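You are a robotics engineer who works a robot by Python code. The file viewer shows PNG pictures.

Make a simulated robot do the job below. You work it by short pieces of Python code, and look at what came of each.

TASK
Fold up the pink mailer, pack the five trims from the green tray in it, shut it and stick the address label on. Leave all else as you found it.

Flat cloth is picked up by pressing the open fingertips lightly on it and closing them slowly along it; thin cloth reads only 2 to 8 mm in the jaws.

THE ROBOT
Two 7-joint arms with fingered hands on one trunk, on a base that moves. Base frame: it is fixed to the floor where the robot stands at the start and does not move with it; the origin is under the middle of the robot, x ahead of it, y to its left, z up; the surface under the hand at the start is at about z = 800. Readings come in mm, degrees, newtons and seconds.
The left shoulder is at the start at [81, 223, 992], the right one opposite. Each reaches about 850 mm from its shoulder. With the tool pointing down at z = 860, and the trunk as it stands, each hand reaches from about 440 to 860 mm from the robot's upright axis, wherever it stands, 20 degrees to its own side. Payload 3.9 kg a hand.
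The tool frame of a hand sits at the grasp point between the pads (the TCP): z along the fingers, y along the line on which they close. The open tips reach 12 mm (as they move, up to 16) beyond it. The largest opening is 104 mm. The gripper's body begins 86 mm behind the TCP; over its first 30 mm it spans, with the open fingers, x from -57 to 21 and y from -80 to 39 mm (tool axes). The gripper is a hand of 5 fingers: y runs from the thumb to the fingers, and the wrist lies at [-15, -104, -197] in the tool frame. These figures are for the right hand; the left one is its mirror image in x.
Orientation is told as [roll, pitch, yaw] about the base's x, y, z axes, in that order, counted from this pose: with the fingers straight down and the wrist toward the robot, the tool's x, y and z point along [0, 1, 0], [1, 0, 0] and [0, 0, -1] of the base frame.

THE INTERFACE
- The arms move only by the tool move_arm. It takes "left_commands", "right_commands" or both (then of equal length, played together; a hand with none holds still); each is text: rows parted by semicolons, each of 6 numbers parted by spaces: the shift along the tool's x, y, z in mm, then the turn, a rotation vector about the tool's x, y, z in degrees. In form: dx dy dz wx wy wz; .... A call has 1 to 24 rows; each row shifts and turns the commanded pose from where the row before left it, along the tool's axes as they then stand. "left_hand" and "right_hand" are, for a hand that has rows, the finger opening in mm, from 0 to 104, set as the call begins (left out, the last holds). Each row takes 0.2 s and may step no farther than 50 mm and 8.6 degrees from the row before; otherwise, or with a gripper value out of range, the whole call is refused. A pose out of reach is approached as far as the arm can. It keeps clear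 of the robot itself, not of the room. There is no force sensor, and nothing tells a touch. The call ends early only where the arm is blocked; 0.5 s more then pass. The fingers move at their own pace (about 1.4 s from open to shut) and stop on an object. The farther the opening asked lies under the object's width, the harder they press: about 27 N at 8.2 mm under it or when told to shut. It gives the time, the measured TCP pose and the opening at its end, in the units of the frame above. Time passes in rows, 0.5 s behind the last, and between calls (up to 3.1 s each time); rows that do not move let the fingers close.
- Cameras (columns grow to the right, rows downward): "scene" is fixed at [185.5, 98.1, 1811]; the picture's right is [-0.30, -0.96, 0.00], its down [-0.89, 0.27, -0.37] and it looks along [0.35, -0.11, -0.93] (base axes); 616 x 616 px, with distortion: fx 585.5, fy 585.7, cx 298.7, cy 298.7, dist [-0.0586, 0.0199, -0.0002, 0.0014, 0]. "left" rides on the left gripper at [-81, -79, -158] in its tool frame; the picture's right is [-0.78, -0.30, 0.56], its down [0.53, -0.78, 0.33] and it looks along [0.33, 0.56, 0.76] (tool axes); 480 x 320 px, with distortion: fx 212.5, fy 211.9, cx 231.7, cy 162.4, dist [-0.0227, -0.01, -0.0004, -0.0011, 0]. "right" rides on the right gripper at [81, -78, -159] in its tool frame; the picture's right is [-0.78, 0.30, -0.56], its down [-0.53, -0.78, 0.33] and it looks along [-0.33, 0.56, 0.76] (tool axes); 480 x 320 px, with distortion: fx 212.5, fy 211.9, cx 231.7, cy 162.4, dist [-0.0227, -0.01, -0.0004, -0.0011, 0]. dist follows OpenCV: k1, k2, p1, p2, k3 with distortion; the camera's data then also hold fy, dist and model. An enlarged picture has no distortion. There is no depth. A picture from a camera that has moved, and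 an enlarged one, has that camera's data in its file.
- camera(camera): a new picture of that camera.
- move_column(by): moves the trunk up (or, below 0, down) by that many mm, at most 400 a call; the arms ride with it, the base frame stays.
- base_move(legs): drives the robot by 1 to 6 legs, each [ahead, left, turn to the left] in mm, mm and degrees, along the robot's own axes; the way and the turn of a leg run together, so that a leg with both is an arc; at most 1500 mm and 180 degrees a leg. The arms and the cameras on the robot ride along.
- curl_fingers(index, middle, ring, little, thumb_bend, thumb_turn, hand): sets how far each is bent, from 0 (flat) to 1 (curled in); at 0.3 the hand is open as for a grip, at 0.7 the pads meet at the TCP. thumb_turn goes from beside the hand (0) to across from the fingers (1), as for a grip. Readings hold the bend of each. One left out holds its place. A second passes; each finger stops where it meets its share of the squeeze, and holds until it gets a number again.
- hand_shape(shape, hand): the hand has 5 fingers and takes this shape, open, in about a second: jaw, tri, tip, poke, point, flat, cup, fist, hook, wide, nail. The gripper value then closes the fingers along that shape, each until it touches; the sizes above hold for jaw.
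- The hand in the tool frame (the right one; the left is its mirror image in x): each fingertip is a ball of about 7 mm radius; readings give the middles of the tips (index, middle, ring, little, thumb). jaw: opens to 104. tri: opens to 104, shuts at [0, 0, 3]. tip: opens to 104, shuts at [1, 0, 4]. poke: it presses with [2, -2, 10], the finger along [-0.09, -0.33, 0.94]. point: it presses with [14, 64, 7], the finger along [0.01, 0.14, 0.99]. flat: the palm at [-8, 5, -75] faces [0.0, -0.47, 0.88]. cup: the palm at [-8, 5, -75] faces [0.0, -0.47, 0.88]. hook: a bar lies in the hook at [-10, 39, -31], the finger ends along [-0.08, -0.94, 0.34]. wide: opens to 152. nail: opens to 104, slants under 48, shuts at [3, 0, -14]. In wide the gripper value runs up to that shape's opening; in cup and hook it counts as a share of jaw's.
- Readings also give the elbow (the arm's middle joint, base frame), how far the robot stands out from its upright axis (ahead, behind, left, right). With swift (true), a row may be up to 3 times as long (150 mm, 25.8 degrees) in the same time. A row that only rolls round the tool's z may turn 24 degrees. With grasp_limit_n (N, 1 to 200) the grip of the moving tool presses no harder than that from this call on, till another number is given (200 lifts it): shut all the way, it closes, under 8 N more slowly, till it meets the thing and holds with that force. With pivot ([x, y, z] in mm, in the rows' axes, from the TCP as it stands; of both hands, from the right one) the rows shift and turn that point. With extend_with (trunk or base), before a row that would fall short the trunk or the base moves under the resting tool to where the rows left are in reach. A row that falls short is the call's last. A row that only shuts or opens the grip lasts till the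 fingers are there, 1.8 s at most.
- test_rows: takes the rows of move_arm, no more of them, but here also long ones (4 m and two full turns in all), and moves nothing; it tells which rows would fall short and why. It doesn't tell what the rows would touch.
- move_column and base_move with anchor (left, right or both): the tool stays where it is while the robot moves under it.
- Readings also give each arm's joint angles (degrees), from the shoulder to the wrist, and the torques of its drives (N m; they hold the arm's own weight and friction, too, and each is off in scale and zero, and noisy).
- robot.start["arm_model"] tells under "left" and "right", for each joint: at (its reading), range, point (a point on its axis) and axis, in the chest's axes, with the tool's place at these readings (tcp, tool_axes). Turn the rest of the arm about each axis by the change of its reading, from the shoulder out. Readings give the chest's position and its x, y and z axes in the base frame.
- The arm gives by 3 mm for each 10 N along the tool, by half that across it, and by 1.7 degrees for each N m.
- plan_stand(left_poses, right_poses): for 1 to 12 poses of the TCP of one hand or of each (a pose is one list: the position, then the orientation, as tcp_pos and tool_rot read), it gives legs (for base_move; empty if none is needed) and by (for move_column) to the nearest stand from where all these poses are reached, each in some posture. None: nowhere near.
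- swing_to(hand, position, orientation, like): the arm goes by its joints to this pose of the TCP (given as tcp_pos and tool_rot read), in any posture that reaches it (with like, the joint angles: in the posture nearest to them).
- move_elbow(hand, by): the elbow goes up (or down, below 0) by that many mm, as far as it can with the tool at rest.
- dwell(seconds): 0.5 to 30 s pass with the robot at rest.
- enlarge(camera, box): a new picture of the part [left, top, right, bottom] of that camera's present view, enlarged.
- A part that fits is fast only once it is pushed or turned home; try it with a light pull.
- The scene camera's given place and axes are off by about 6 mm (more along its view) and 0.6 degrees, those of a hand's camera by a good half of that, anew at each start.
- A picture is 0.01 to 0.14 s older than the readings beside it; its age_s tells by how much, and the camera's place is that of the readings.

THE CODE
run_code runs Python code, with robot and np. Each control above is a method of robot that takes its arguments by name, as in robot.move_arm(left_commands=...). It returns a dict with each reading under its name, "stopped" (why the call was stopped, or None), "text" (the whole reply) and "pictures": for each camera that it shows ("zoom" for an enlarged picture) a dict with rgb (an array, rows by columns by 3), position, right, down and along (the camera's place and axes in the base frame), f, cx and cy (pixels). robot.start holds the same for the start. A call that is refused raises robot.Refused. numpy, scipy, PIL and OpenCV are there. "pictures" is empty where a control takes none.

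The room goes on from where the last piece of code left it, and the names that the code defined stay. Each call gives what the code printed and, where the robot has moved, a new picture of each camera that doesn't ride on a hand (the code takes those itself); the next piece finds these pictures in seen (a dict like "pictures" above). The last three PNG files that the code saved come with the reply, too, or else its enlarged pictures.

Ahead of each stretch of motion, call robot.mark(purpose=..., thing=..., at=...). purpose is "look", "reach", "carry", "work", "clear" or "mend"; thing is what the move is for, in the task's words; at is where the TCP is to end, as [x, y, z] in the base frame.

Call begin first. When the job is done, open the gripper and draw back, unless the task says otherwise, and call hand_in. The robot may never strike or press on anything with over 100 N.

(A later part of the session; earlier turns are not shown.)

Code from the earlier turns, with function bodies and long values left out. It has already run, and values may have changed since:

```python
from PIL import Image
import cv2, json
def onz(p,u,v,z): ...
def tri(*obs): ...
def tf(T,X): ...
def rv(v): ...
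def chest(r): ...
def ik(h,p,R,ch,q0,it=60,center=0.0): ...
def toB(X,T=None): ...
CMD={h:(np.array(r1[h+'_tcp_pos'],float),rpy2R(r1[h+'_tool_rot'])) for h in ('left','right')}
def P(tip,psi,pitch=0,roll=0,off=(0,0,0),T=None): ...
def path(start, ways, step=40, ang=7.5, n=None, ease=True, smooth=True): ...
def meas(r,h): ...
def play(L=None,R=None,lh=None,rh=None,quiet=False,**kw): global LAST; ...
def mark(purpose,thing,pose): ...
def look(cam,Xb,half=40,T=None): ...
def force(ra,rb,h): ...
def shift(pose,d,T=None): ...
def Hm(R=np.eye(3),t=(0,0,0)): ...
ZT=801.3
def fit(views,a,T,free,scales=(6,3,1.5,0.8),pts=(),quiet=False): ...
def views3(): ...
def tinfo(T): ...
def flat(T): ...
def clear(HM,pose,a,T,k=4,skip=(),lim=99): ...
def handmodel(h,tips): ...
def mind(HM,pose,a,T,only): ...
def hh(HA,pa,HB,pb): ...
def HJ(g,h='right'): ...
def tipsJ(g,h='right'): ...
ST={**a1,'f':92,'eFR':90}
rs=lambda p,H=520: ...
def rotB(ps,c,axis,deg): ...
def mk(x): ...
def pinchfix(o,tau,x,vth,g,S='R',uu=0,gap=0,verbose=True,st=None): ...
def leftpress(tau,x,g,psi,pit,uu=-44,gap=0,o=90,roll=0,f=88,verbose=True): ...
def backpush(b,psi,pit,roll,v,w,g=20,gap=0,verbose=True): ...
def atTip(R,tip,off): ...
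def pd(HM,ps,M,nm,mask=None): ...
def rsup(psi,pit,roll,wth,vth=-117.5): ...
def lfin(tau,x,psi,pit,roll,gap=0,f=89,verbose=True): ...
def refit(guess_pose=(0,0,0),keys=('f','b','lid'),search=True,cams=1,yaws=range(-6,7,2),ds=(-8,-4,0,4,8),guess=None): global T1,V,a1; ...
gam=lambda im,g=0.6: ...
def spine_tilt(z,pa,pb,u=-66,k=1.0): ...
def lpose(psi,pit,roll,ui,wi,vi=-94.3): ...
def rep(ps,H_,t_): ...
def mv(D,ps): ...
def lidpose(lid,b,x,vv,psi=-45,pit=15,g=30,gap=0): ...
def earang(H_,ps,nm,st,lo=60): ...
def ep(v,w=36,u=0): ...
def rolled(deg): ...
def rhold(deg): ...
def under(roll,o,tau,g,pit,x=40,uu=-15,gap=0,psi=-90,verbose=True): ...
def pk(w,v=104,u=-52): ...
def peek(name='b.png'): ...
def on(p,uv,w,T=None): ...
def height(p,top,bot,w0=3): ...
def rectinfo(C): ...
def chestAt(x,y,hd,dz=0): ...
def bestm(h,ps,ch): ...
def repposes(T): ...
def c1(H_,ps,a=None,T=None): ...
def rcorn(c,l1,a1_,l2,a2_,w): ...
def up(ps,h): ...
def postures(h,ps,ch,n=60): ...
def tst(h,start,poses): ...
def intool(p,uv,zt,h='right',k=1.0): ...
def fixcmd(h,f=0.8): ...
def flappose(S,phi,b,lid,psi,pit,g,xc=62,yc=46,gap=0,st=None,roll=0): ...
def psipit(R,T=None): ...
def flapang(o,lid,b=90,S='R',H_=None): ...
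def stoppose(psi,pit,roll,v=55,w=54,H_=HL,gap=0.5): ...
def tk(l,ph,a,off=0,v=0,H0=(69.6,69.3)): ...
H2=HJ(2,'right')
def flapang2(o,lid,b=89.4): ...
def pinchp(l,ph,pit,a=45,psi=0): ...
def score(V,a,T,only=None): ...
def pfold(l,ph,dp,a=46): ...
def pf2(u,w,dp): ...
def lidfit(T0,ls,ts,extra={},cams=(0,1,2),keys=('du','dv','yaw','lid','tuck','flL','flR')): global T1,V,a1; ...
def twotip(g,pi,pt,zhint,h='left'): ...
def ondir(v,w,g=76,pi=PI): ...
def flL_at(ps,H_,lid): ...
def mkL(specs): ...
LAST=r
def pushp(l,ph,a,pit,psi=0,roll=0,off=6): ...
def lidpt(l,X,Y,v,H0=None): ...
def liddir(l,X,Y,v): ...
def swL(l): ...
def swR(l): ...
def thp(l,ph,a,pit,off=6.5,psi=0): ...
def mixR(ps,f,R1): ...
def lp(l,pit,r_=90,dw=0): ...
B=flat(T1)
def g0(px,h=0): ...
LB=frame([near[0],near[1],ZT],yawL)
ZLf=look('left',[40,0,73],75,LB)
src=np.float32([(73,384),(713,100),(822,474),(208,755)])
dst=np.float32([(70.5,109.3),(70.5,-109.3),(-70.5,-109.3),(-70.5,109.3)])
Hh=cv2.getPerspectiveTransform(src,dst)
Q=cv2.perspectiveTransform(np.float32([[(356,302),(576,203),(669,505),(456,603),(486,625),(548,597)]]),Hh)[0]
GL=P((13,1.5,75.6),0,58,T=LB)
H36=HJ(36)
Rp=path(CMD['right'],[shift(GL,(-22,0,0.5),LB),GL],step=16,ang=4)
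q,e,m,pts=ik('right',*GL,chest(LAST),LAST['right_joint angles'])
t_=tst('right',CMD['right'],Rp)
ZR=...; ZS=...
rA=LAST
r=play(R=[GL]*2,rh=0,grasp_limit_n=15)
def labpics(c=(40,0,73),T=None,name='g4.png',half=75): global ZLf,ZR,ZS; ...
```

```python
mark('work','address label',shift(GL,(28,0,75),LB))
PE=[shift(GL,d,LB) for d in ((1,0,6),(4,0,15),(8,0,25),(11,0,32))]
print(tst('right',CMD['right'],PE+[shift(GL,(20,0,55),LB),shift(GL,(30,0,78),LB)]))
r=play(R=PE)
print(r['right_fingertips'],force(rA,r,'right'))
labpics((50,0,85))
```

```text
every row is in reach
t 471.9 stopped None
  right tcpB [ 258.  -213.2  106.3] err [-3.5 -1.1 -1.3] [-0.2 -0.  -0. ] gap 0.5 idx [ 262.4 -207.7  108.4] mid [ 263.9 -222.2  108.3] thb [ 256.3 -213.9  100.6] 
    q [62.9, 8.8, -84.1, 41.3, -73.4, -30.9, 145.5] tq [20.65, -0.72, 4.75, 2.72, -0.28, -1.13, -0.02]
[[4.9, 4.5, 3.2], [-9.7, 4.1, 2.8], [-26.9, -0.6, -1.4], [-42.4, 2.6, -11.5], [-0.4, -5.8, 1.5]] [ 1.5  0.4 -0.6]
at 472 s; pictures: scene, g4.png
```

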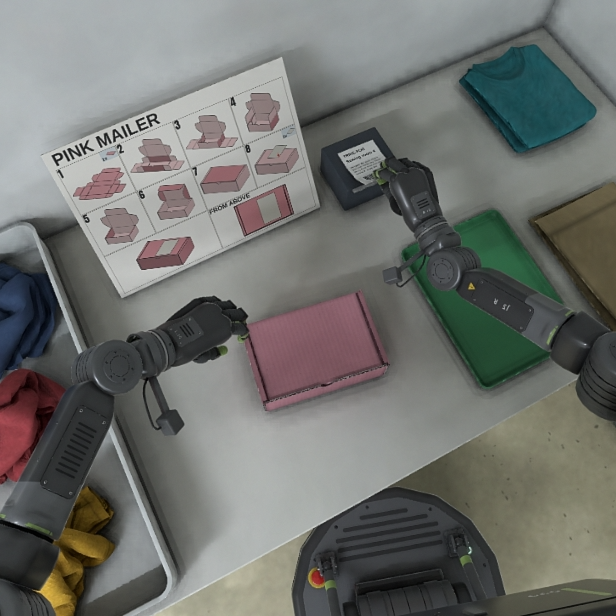

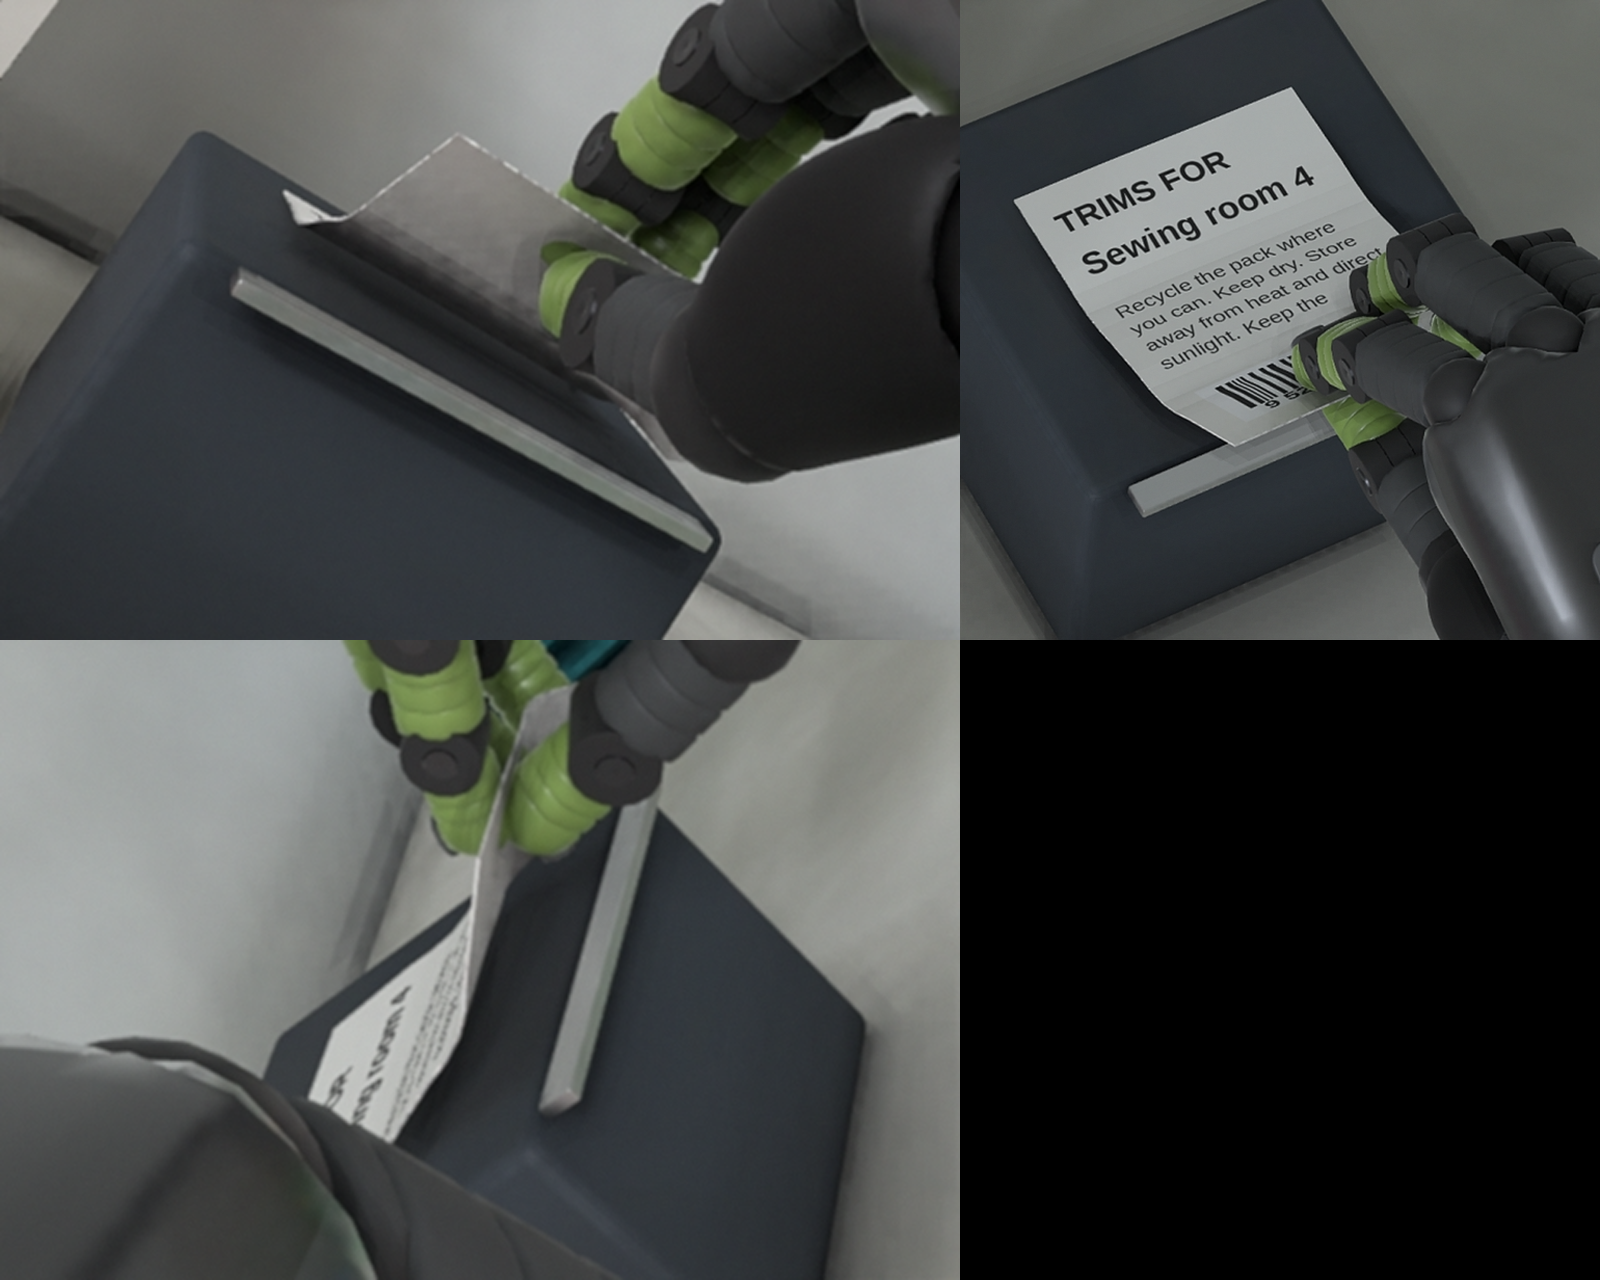

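```python
PE=[shift(GL,d,LB) for d in ((15,0,46),(19,0,64),(21,0,82),(20,0,96))]
r=play(R=PE)
print(r['right_fingertips'],force(rA,r,'right'))
labpics((60,0,125),half=95)
```

```text
t 473.1 stopped None
  right tcpB [ 266.4 -212.   169.6] err [-4.  -1.1 -2. ] [-0.2 -0.  -0.1] gap 0.5 idx [ 270.8 -206.4  171.7] mid [ 272.3 -220.9  171.6] thb [ 264.7 -212.6  163.9] 
    q [67.2, 12.5, -80.7, 50.4, -58.5, -27.6, 128.9] tq [21.81, -1.03, 5.46, 2.58, -0.53, -0.76, 0.05]
[[4.9, 4.5, 3.2], [-9.7, 4.1, 2.8], [-26.9, -0.6, -1.4], [-42.4, 2.6, -11.5], [-0.4, -5.8, 1.5]] [-1.9 -1.1 -0.6]
at 473 s; pictures: scene, g4.png
```

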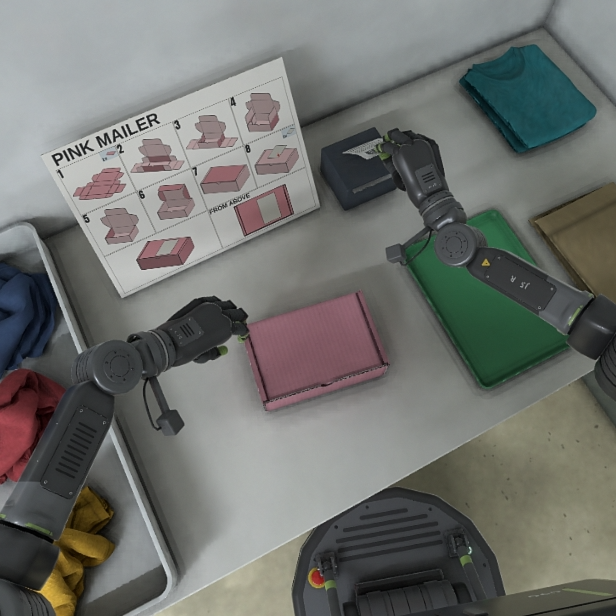

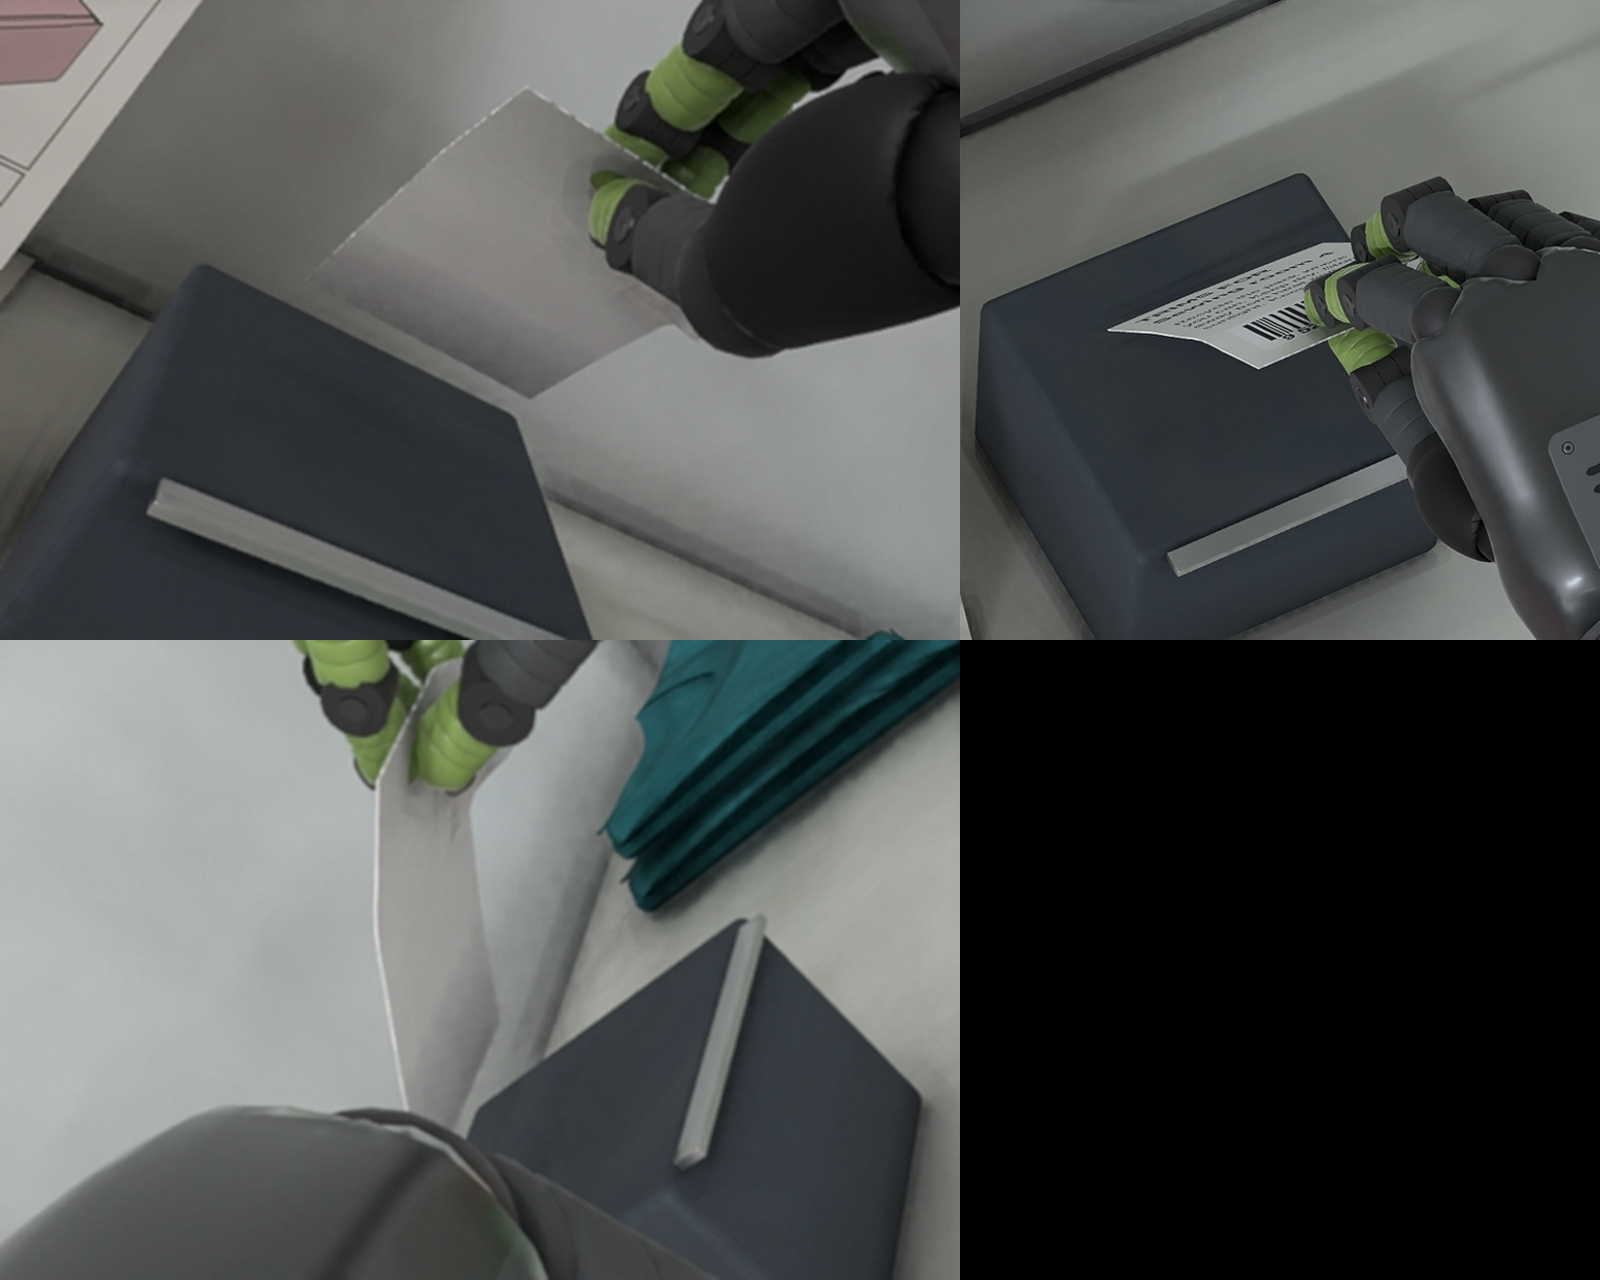

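```python
ks=640/616;mr=meas(LAST,'right')
obsL={'NL':[(ZR,264,44),(ZS,298/ks,368/ks),(ZLf,189,70)],'H1L':[(ZR,216,81.5),(ZS,247/ks,342/ks),(ZLf,187.5,142.5)],'FL':[(ZR,153,140.5),(ZS,148/ks,330/ks)],'FR':[(ZR,265.5,199),(ZS,360/ks,243/ks),(ZLf,248.5,192.5)]}
LP={}
for nm,o in obsL.items():
    X,e=tri(*o);X2,e2=tri(*o[:2]);LP[nm]=X2;print(nm,toB(X[None],LB)[0].round(1),e,toB(X2[None],LB)[0].round(1),e2,((X2-mr[0])@mr[1]).round(1))
print(np.linalg.norm(LP['FL']-LP['FR']),np.linalg.norm(LP['NL']-LP['H1L']),np.linalg.norm(LP['FL']-LP['H1L']),toB(mr[0][None],LB))
```

```text
NL [ 19.   35.7 178.8] [1.3, 1.4, 0.7] [ 19.2  35.5 178.2] [1.3, 1.3] [ 34.5   2.2 -12.9]
H1L [ 47.6  35.4 154.6] [2.4, 0.3, 2.6] [ 49.   34.8 152. ] [0.2, 0.2] [33.9 -4.2 26.3]
FL [98.5 36.  98.9] [1.4, 1.4] [98.5 36.  98.9] [1.4, 1.4] [ 35.4 -23.   96.4]
FR [ 98.5 -38.7  98.8] [1.7, 1.4, 0.8] [ 98.  -38.7  98.7] [1.5, 1.5] [-39.3 -23.6  96.4]
74.74624929575272 39.7455958363295 72.50435581983125 [[ 28.8   1.  169.6]]
at 473 s; pictures: none, as the robot has not moved
```

```python
V=views3();a1,T1=fit(V[:2],{**ST,'b':91,'lid':91.5},B@Hm(t=(0,0,2.2)),['du','dv','yaw','b','lid','f'],scales=(2,1.2,0.8));tinfo(T1)
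B=flat(T1);ST.update(b=float(a1['b']),lid=float(a1['lid']))
HV=P((57-73,-18,70+15+67),0,62)
cR=CMD['right']
Rp=path(cR,[shift(cR,(-45,12,4),LB),P((60,-70,172),2,61),HV],step=38,ang=6)
print(len(Rp),tst('right',cR,Rp+[P((-38,-18,90),0,60)]),[hh(H2,p_,HJ(20,'left'),CMD['left'])[0] for p_ in Rp[-3:]])
mark('carry','address label',P((-38,-18,90),0,60))
r=play(R=Rp)
labpics((20,-20,105),B,half=105)
```

```text
{'du': -0.4, 'dv': 0.4, 'yaw': -0.3, 'b': 90.9, 'lid': 89.2, 'f': 91.2} inl 0.65
pose in B [-0.4  0.4  2.2] [ 0.   0.  -0.3]
11 every row is in reach [121.4, 106.7, 102.5]
t 475.8 stopped None
  right tcpB [-14.1 -18.9 151.3] err [ 1.9 -0.9 -0.7] [-0.1  0.1 -0.4] gap 0.0 idx [ -8.7 -12.7 151.5] mid [ -9.2 -30.3 154.8] thb [-15.5 -19.3 145.5] 
    q [46.4, 4.2, -92.0, 98.8, -54.2, -86.5, 88.7] tq [13.45, -4.13, 5.29, 4.68, -1.15, 0.15, 0.0]
at 476 s; pictures: scene, g4.png
```

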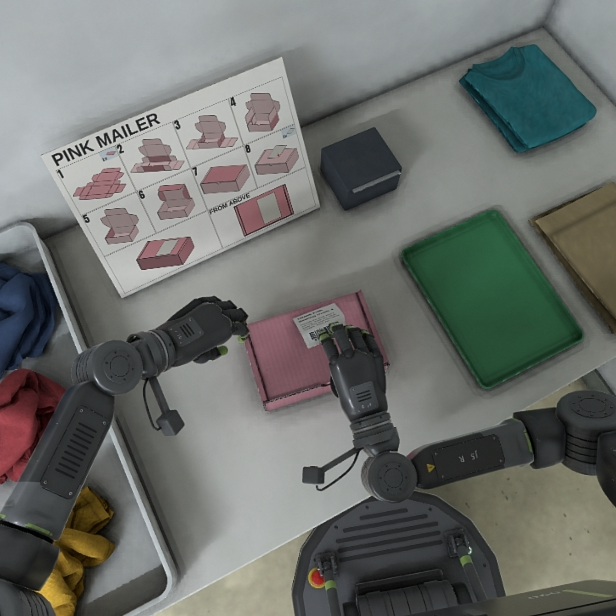

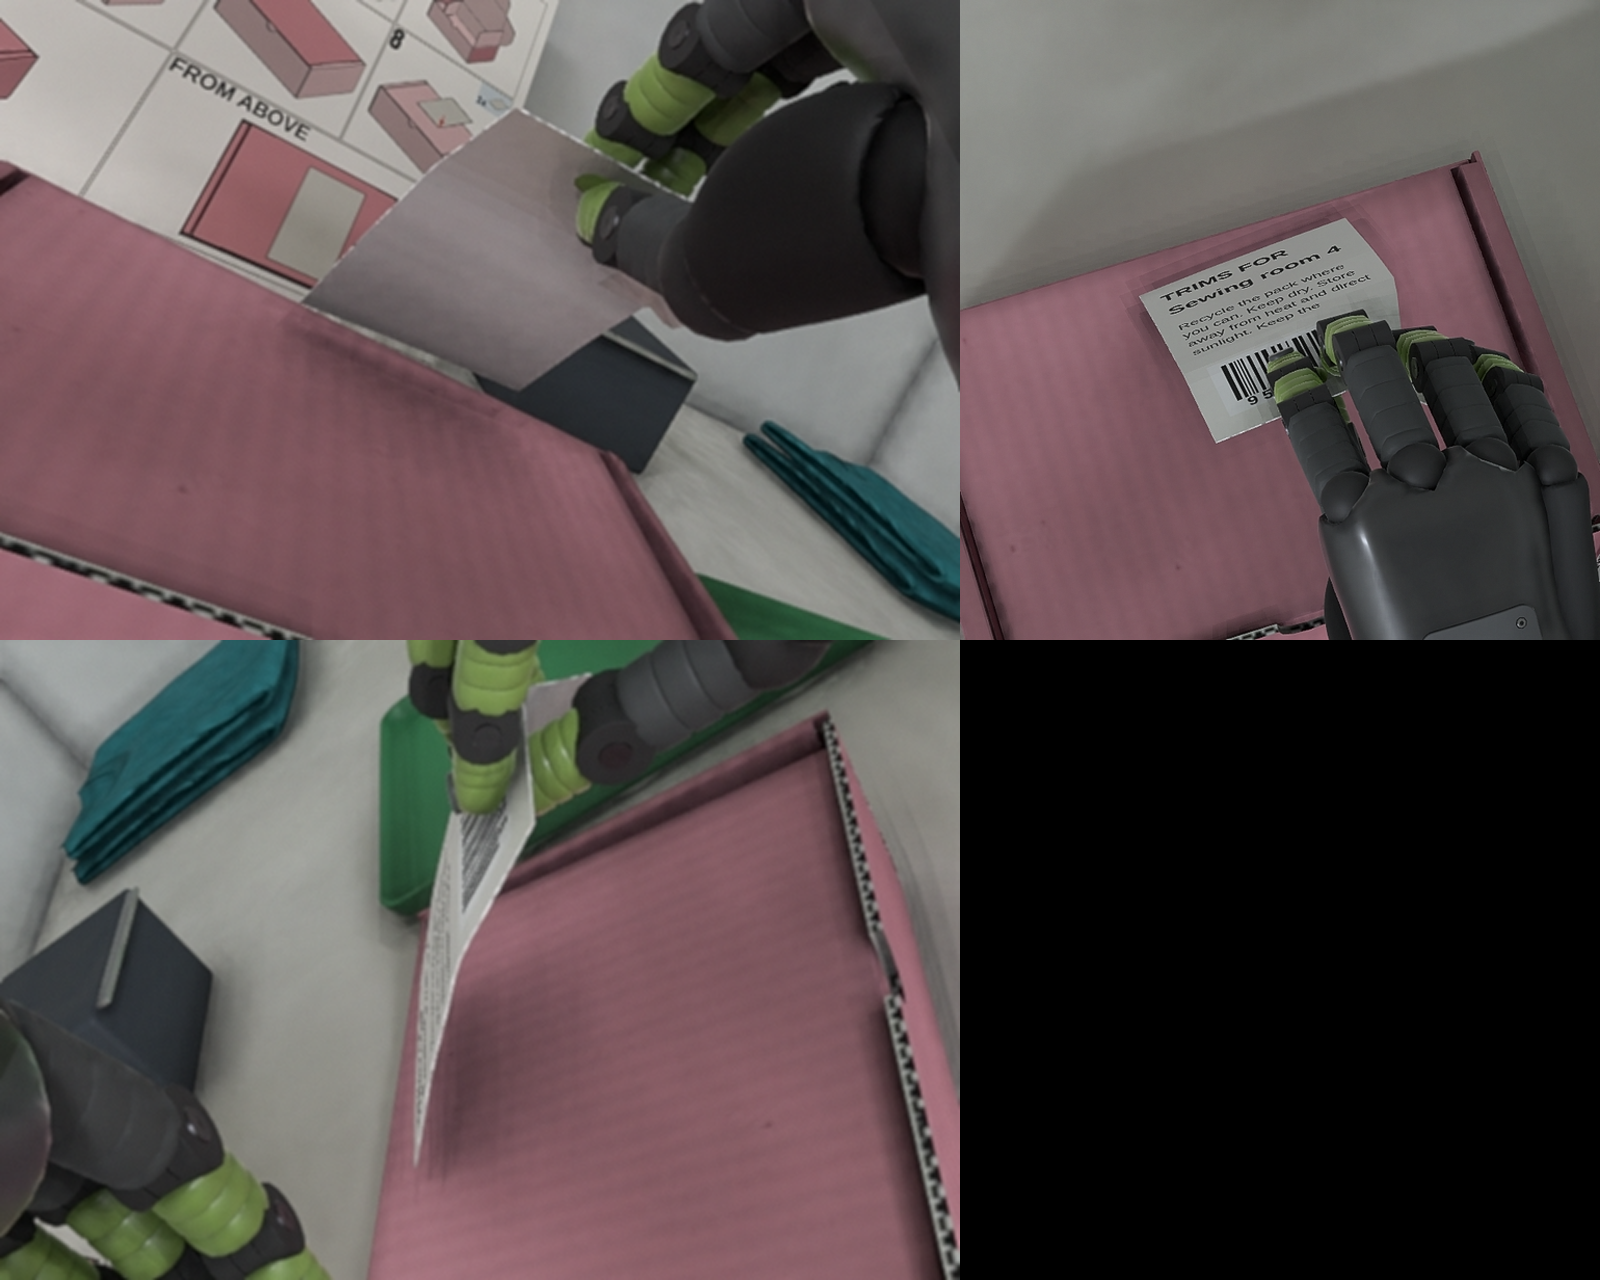

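```python
mr=meas(LAST,'right')
obsL={'NL':[(ZR,522/2,109/2),(ZS,(1215-960)/ks,443/ks),(ZLf,535/2,(822-640)/2)],
'FL':[(ZR,302/2,301/2),(ZS,(1140-960)/ks,294/ks),(ZLf,416/2,(1167-640)/2)],
'FR':[(ZR,519/2,391/2),(ZS,(1345-960)/ks,218/ks)],
'lidBR':[(ZR,598/2,452/2),(ZS,(1452-960)/ks,168/ks)],
'spineBR':[(ZR,617/2,455/2),(ZS,(1477-960)/ks,151/ks)]}
for nm,o in obsL.items():
    X,e=tri(*o);X2,e2=tri(*o[:2]);LP[nm]=X2;print(nm,toB(X[None],B)[0].round(1),e,toB(X2[None],B)[0].round(1),e2,((X2-mr[0])@mr[1]).round(1))
# lid's back edge in the scene picture
for px in ((960,309),(1200,240),(1452,168)): print(toB(onz(ZS,(px[0]-960)/ks,px[1]/ks,ZT+2.2+70.2)[None],B)[0].round(1))
print(toB(CMD['right'][0][None],B))
```

```text
NL [-28.1  17.5 155.9] [1.4, 1.5, 1.0] [-28.5  17.7 155.2] [1.3, 1.3] [ 36.5  -3.4 -14.8]
FL [52.9 18.1 77. ] [0.8, 0.8, 1.0] [53.1 18.3 76.1] [0.5, 0.5] [ 37.9 -34.7  94.4]
FR [ 57.  -57.   79.5] [0.7, 0.7] [ 57.  -57.   79.5] [0.7, 0.7] [-37.4 -29.7  96.8]
lidBR [  66.9 -100.2   70.1] [0.6, 0.6] [  66.9 -100.2   70.1] [0.6, 0.6] [-80.5 -33.3 110.3]
spineBR [  70.3 -110.2   70.9] [0.1, 0.1] [  70.3 -110.2   70.9] [0.1, 0.1] [-90.5 -31.  112.9]
[67.9 78.8 72.4]
[67.2 -7.2 72.4]
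[ 66.3 -99.2  72.4]
[[-16. -18. 152.]]
at 476 s; pictures: none, as the robot has not moved
```

```python
cR=CMD['right'];pc=np.array([-11.7,-19.4,146.3]);ax=np.array([66.7,0,-68.3]);ax/=np.linalg.norm(ax)
FLp,FRp=np.array([53,18.2,76.5]),np.array([57,-57,79.5])
for s in (3.8,-3.8):
    Rm=rv(ax*s);print(s,(Rm@(FLp-pc)+pc).round(1),(Rm@(FRp-pc)+pc).round(1))
s=min((3.8,-3.8),key=lambda s:abs((rv(ax*s)@(FLp-FRp))[2]))
c1_=shift(rotB(cR,pc,ax,s),(1,-0.8,0))
LAY=[shift(c1_,d) for d in ((0,0,-3),(0,0,-8),(-3.5,0,-12),(-11,0,-21.3),(-19,0,-36.3),(-22.8,0,-49.3),(-24,0,-58))]
LAY[0]=shift(c1_,(0,0,-2.5))
Hn=handmodel('right',LAST['right_fingertips']);print(toB(LAY[-1][0][None],B),clear(Hn,LAY[-1],{**ST,'lid':91.5},B,3),tst('right',cR,LAY))
r=play(R=LAY)
labpics((5,-20,80),B,half=100)
```

```text
3.8 [54.8 18.3 78.2] [ 55.2 -57.1  77.8]
-3.8 [51.2 18.  74.8] [ 58.8 -56.8  81.2]
[[-38.9 -18.9  94.1]] [(5.9, 'th2', 'f', 'in', (84, 16)), (5.9, 'th3', 'f', 'in', (84, 16)), (10.9, 'th2', 'lid', 'out', (134, -16))] every row is in reach
t 477.9 stopped None
  right tcpB [-40.6 -18.1  93.8] err [-1.7  0.8 -0.3] [ 0.  -0.1 -0.3] gap 0.0 idx [-34.3 -11.8  96.3] mid [-36.3 -29.8  96.8] thb [-41.5 -16.8  87.3] 
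    q [40.2, 2.7, -95.7, 91.8, -60.8, -89.7, 97.2] tq [11.16, -4.56, 4.34, 4.78, -0.72, 0.15, 0.05]
at 478 s; pictures: scene, g4.png
```

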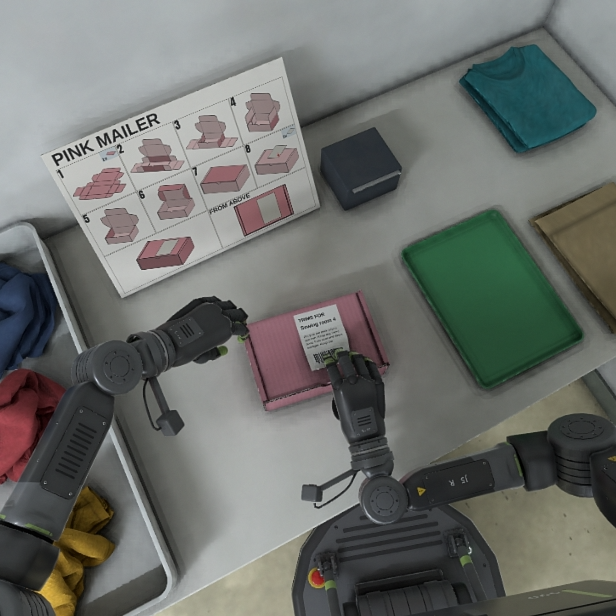

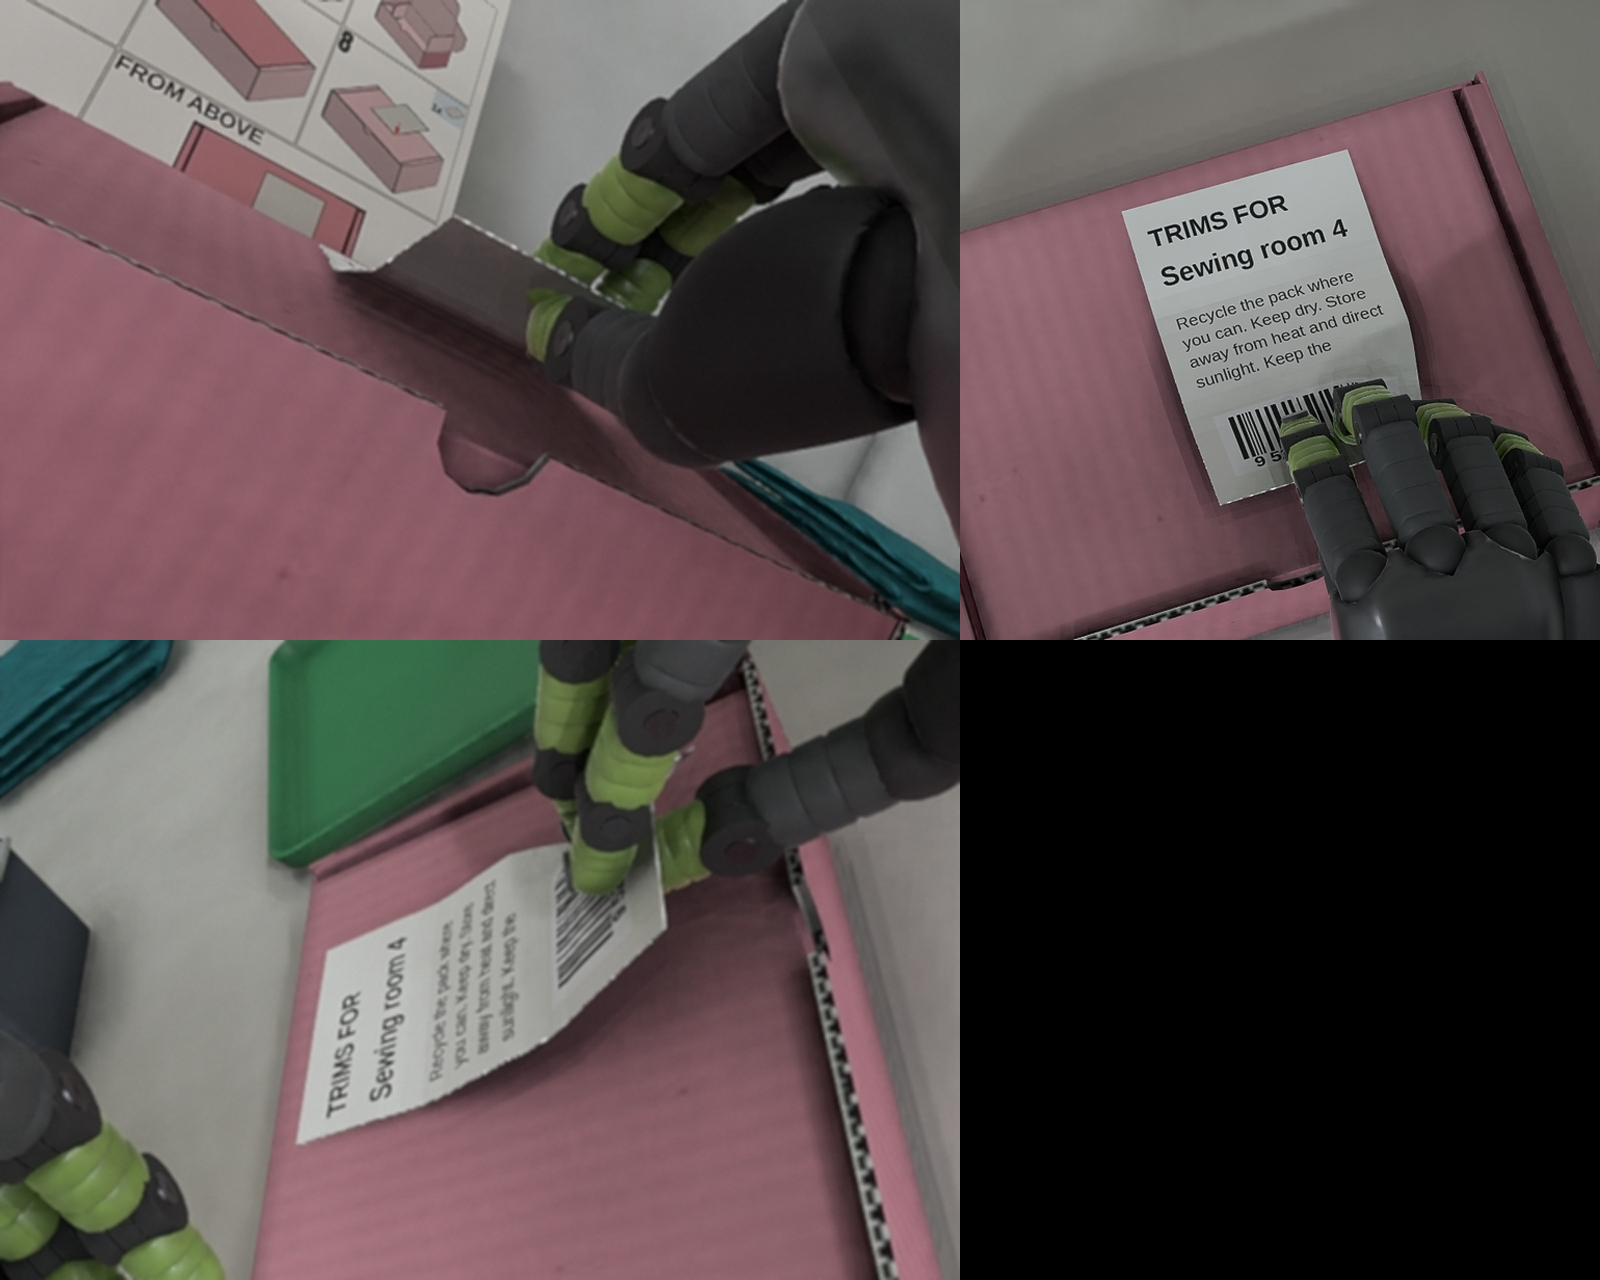

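```python
def S2(px,w): return toB(onz(ZS,(px[0]-960)/ks,px[1]/ks,ZT+w)[None],B)[0].round(1)
print('FL',S2((1122,211),70.5),'FR',S2((1348,150),70.5),'lid back',S2((960,231),70.5),S2((1453,91),70.5),'spine',S2((1483,72),71))
for nm,o in {'FL':[(ZS,162/ks,211/ks),(ZLf,297/2,504/2)],'FR':[(ZS,388/ks,150/ks),(ZLf,327/2,310/2)],'NL':[(ZS,260/ks,505/ks),(ZLf,667/2,289/2),(ZR,455/2,216/2)]}.items():
    X,e=tri(*o);print(nm,toB(X[None],B)[0].round(1),e)
HL30=HJ(30,'left');PRS=P((36,-20,76.5+3.5),-76,2);print(toB(np.array(tipsJ(30,'left'))@PRS[1].T+PRS[0],B).round(1))
Lp=path(CMD['left'],[P((36,15,125),-75,6),up(PRS,16)],step=34,ang=6)
print(tst('left',CMD['left'],Lp+[up(PRS,-8)]),[hh(HL30,p_,Hn,CMD['right']) for p_ in Lp[-2:]+[PRS]])
```

```text
FL [59.5 15.9 70.5] FR [ 57.6 -60.   70.5] lid back [68.7 67.3 70.5] [ 66.8 -99.2  70.5] spine [  70.  -110.7   71. ]
FL [57.9 16.4 75.2] [0.1, 0.1]
FR [ 56.3 -59.   75.3] [0.5, 0.5]
NL [-49.   18.   99.6] [0.8, 0.8, 0.5]
[[ 35.5 -42.9  77.1]
 [ 52.  -38.8  76.8]
 [ 68.  -35.7  80.8]
 [ 82.6 -32.1  94.8]
 [ 30.5   2.2  76.5]]
every row is in reach [(52.1, 'idx3', 'mid2'), (50.8, 'th3', 'idx3'), (47.4, 'thenar', 'idx2')]
at 478 s; pictures: scene
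```

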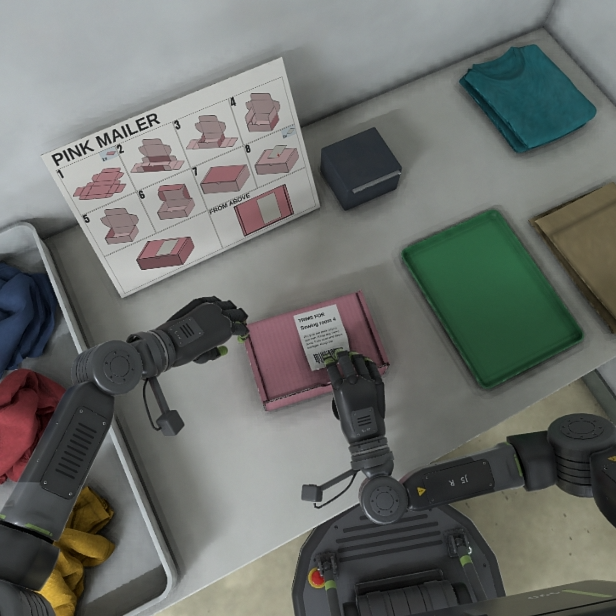

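```python
mark('work','address label',PRS)
Lp=path(CMD['left'],[P((36,15,125),-75,6),up(PRS,16)],step=34,ang=6)
r=play(L=Lp,R=path(CMD['right'],[shift(CMD['right'],(-1.5,1.2,0))],n=2),lh=30,quiet=True)
rA=r
r=play(L=[up(PRS,7),up(PRS,0),up(PRS,-5),up(PRS,-8)])
print(force(rA,r,'left'))
labpics((5,-20,80),B,half=100)
```

```text
t 481.0 stopped None
  left tcpB [ 35.6 -19.6  81.6] err [-0.4  0.4  9.6] [0.3 0.2 0.2] gap 30.9 idx [ 35.1 -42.4  78.7] mid [ 51.5 -37.   78. ] thb [28.4  2.3 78.2] 
    q [82.8, 43.4, -97.7, 88.9, 103.6, -41.2, -31.7] tq [8.04, 0.46, 1.42, -1.35, -0.61, -0.11, -0.29]
[-2.6  3.3 18.3]
at 481 s; pictures: scene, g4.png
```

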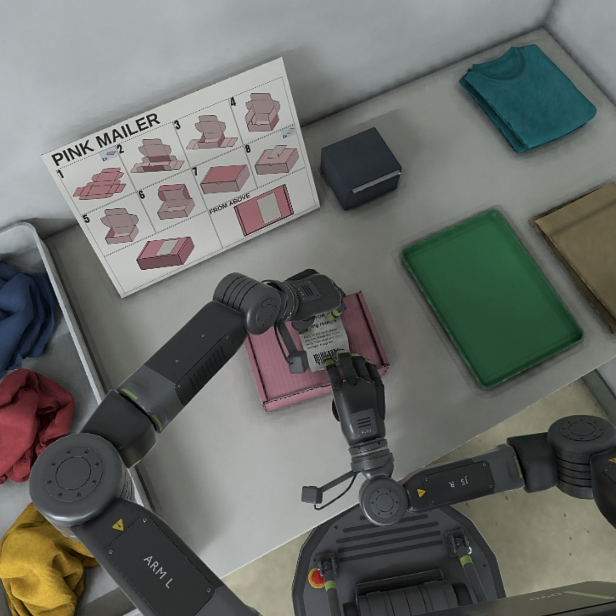

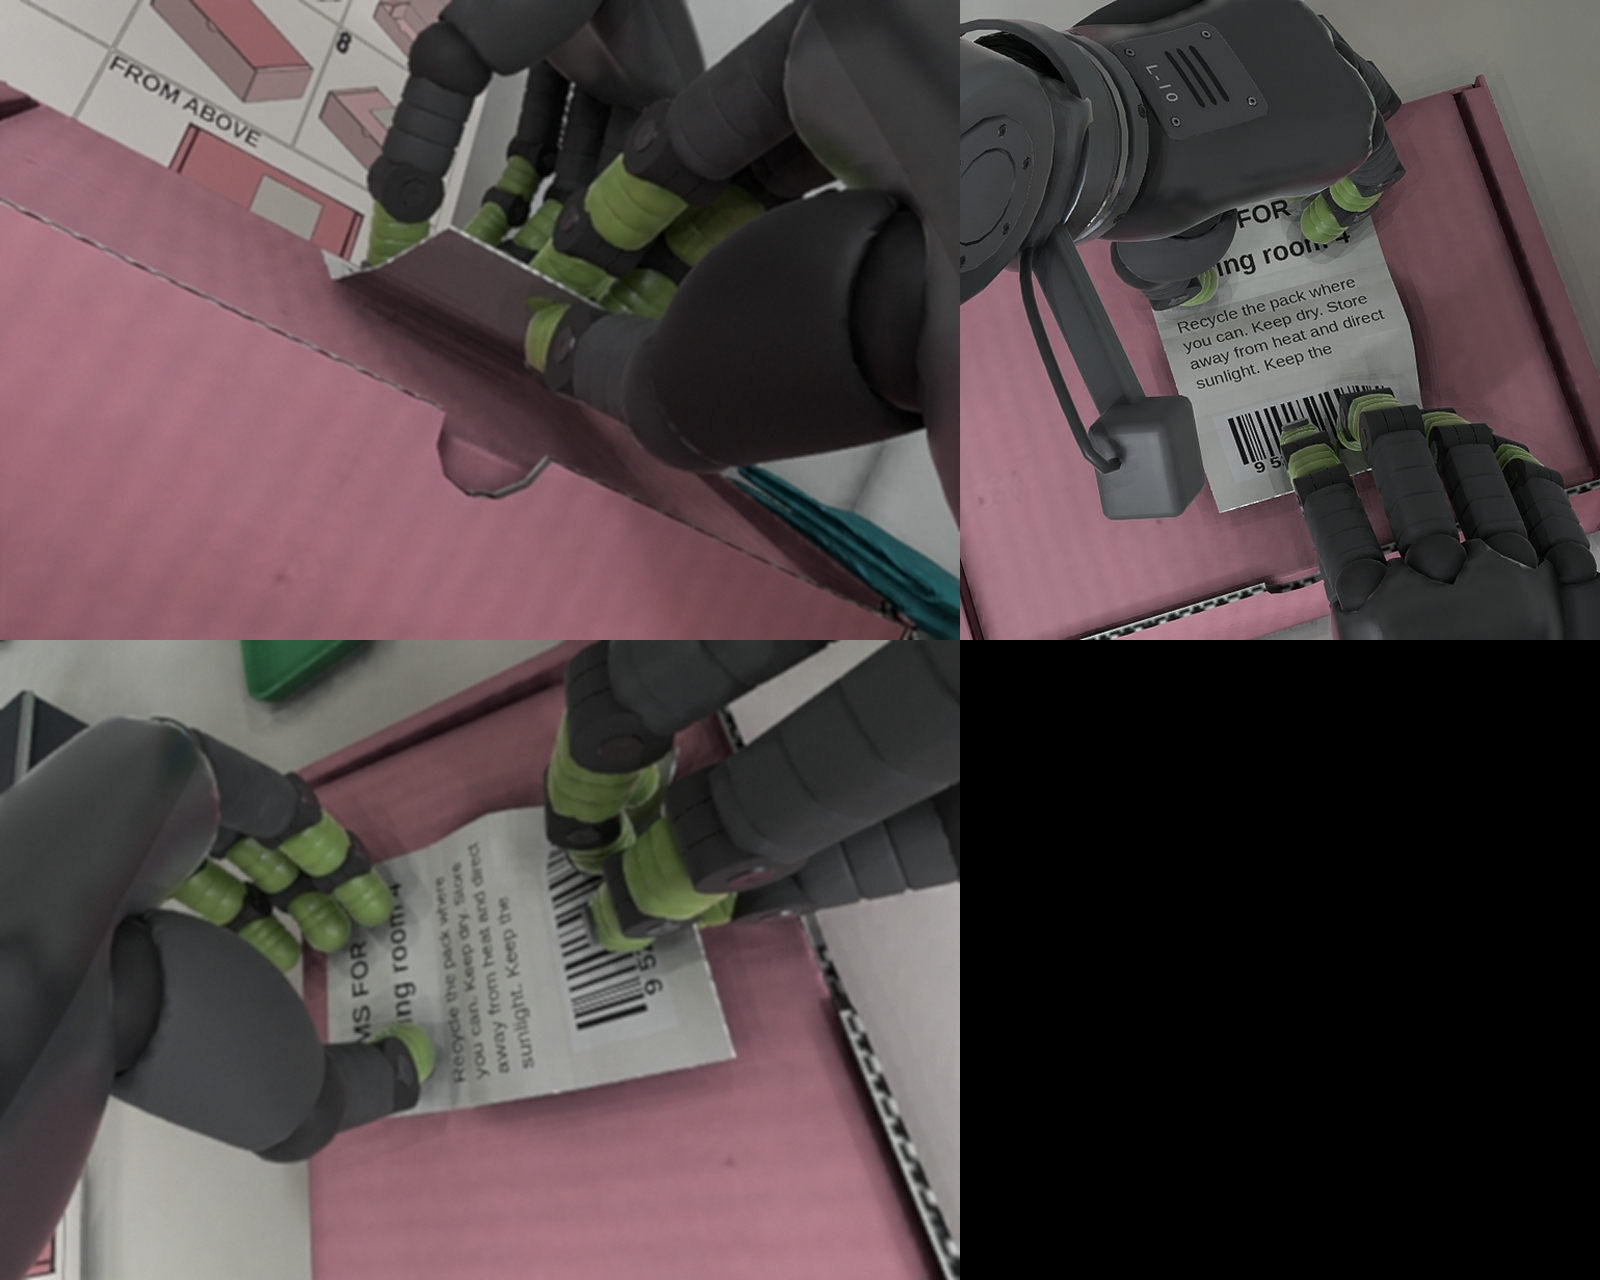

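```python
cR=CMD['right'];H12=HJ(12)
FS=shift(cR,(0,0,0));FS=(tf(B,[-86,-12,46]),cR[1])
for it in range(20):
    d=mind(H12,FS,{**ST,'f':91},B,['f'])[0]
    if abs(d-2)<0.3: break
    FS=shift(FS,(d-2,0,0))
Rp=[shift(cR,(0,0,2)),shift(cR,(-4,0,5)),shift(cR,(-16,0,9)),shift(cR,(-34,0,8))]+path(shift(cR,(-34,0,8)),[shift(FS,(-12,0,25)),FS],step=22)
print(toB(FS[0][None],B),mind(H12,FS,ST,B,['f']),[mind(H12,p_,{**ST,'lid':91.5},B,['f','lid'])[0] for p_ in Rp],(toB(H12[0]@FS[1].T+FS[0],B)[:,2]-H12[1]).min())
END=shift(PRS,(-80,0,-3.3));print(hh(HL30,END,H12,FS),tst('right',cR,Rp),tst('left',CMD['left'],path(CMD['left'],[END],step=15)))
X=toB(H12[0]@FS[1].T+FS[0],B);print([(H12[2][i],X[i].round().tolist(),round(X[i,2]-H12[1][i])) for i in np.argsort(X[:,2]-H12[1])[:4]])
```

```text
[[-90.1 -12.   46. ]] (1.4, 'mid2', 'f') [1.6, 5.4, 11.3, 14.2, 12.8, 19.5, 14.9, 5.5, 1.4] 4.208889618002786
(19.9, 'th3', 'idx2') every row is in reach every row is in reach
[('wrist', [-313.0, -16.0, 46.0], 4), ('wrist', [-307.0, -17.0, 47.0], 7), ('wrist', [-301.0, -17.0, 48.0], 10), ('wrist', [-295.0, -17.0, 49.0], 13)]
at 481 s; pictures: scene
```

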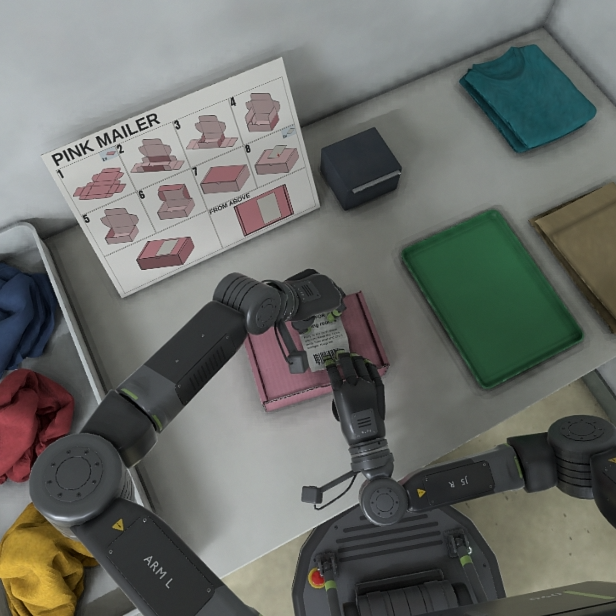

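```python
FS=P((-88,-12,38),0,50)
for it in range(20):
    d=mind(H12,FS,{**ST,'f':91},B,['f'])[0]
    if abs(d-2)<0.3: break
    FS=shift(FS,(d-2,0,0))
Rp=[shift(cR,(0,0,3)),shift(cR,(-4,0,6)),shift(cR,(-16,0,10)),shift(cR,(-35,0,9))]+path(shift(cR,(-35,0,9)),[shift(FS,(-12,0,26)),FS],step=22)
X=toB(H12[0]@FS[1].T+FS[0],B)
print(toB(FS[0][None],B),clear(H12,FS,ST,B,2),[mind(H12,p_,{**ST,'lid':91.5},B,['f','lid'])[0] for p_ in Rp],[(H12[2][i],round(X[i,2]-H12[1][i])) for i in np.argsort(X[:,2]-H12[1])[:2]],hh(HL30,END,H12,FS))
t_=tst('right',cR,Rp);print(t_)
if t_.startswith('every'):
    mark('clear','address label',FS)
    r=play(R=Rp,rh=12)
    labpics((5,-20,75),B,half=100)
```

```text
[[-97.6 -12.   38. ]] [(1.4, 'mid2', 'f', 'out', (61, 22)), (1.4, 'mid3', 'f', 'out', (61, 22))] [2.6, 6.4, 12.2, 15.5, 14.9, 18.2, 16.9, 4.8, 1.4] [('th3', 18), ('th3', 19)] (23.4, 'th3', 'idx2')
every row is in reach
t 484.1 stopped None
  right tcpB [-97.6 -11.   36.3] err [-0.   1.  -1.7] [ 0.1 -0.4 -0.1] gap 14.3 idx [-86.5  -5.1  43.8] mid [-87.2 -21.6  42.7] thb [-104.4  -11.2   22.8] 
    q [34.8, 4.2, -98.4, 96.3, -55.1, -89.8, 93.0] tq [10.52, -5.29, 4.4, 4.92, -1.29, -0.03, 0.03]
at 484 s; pictures: scene, g4.png
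```

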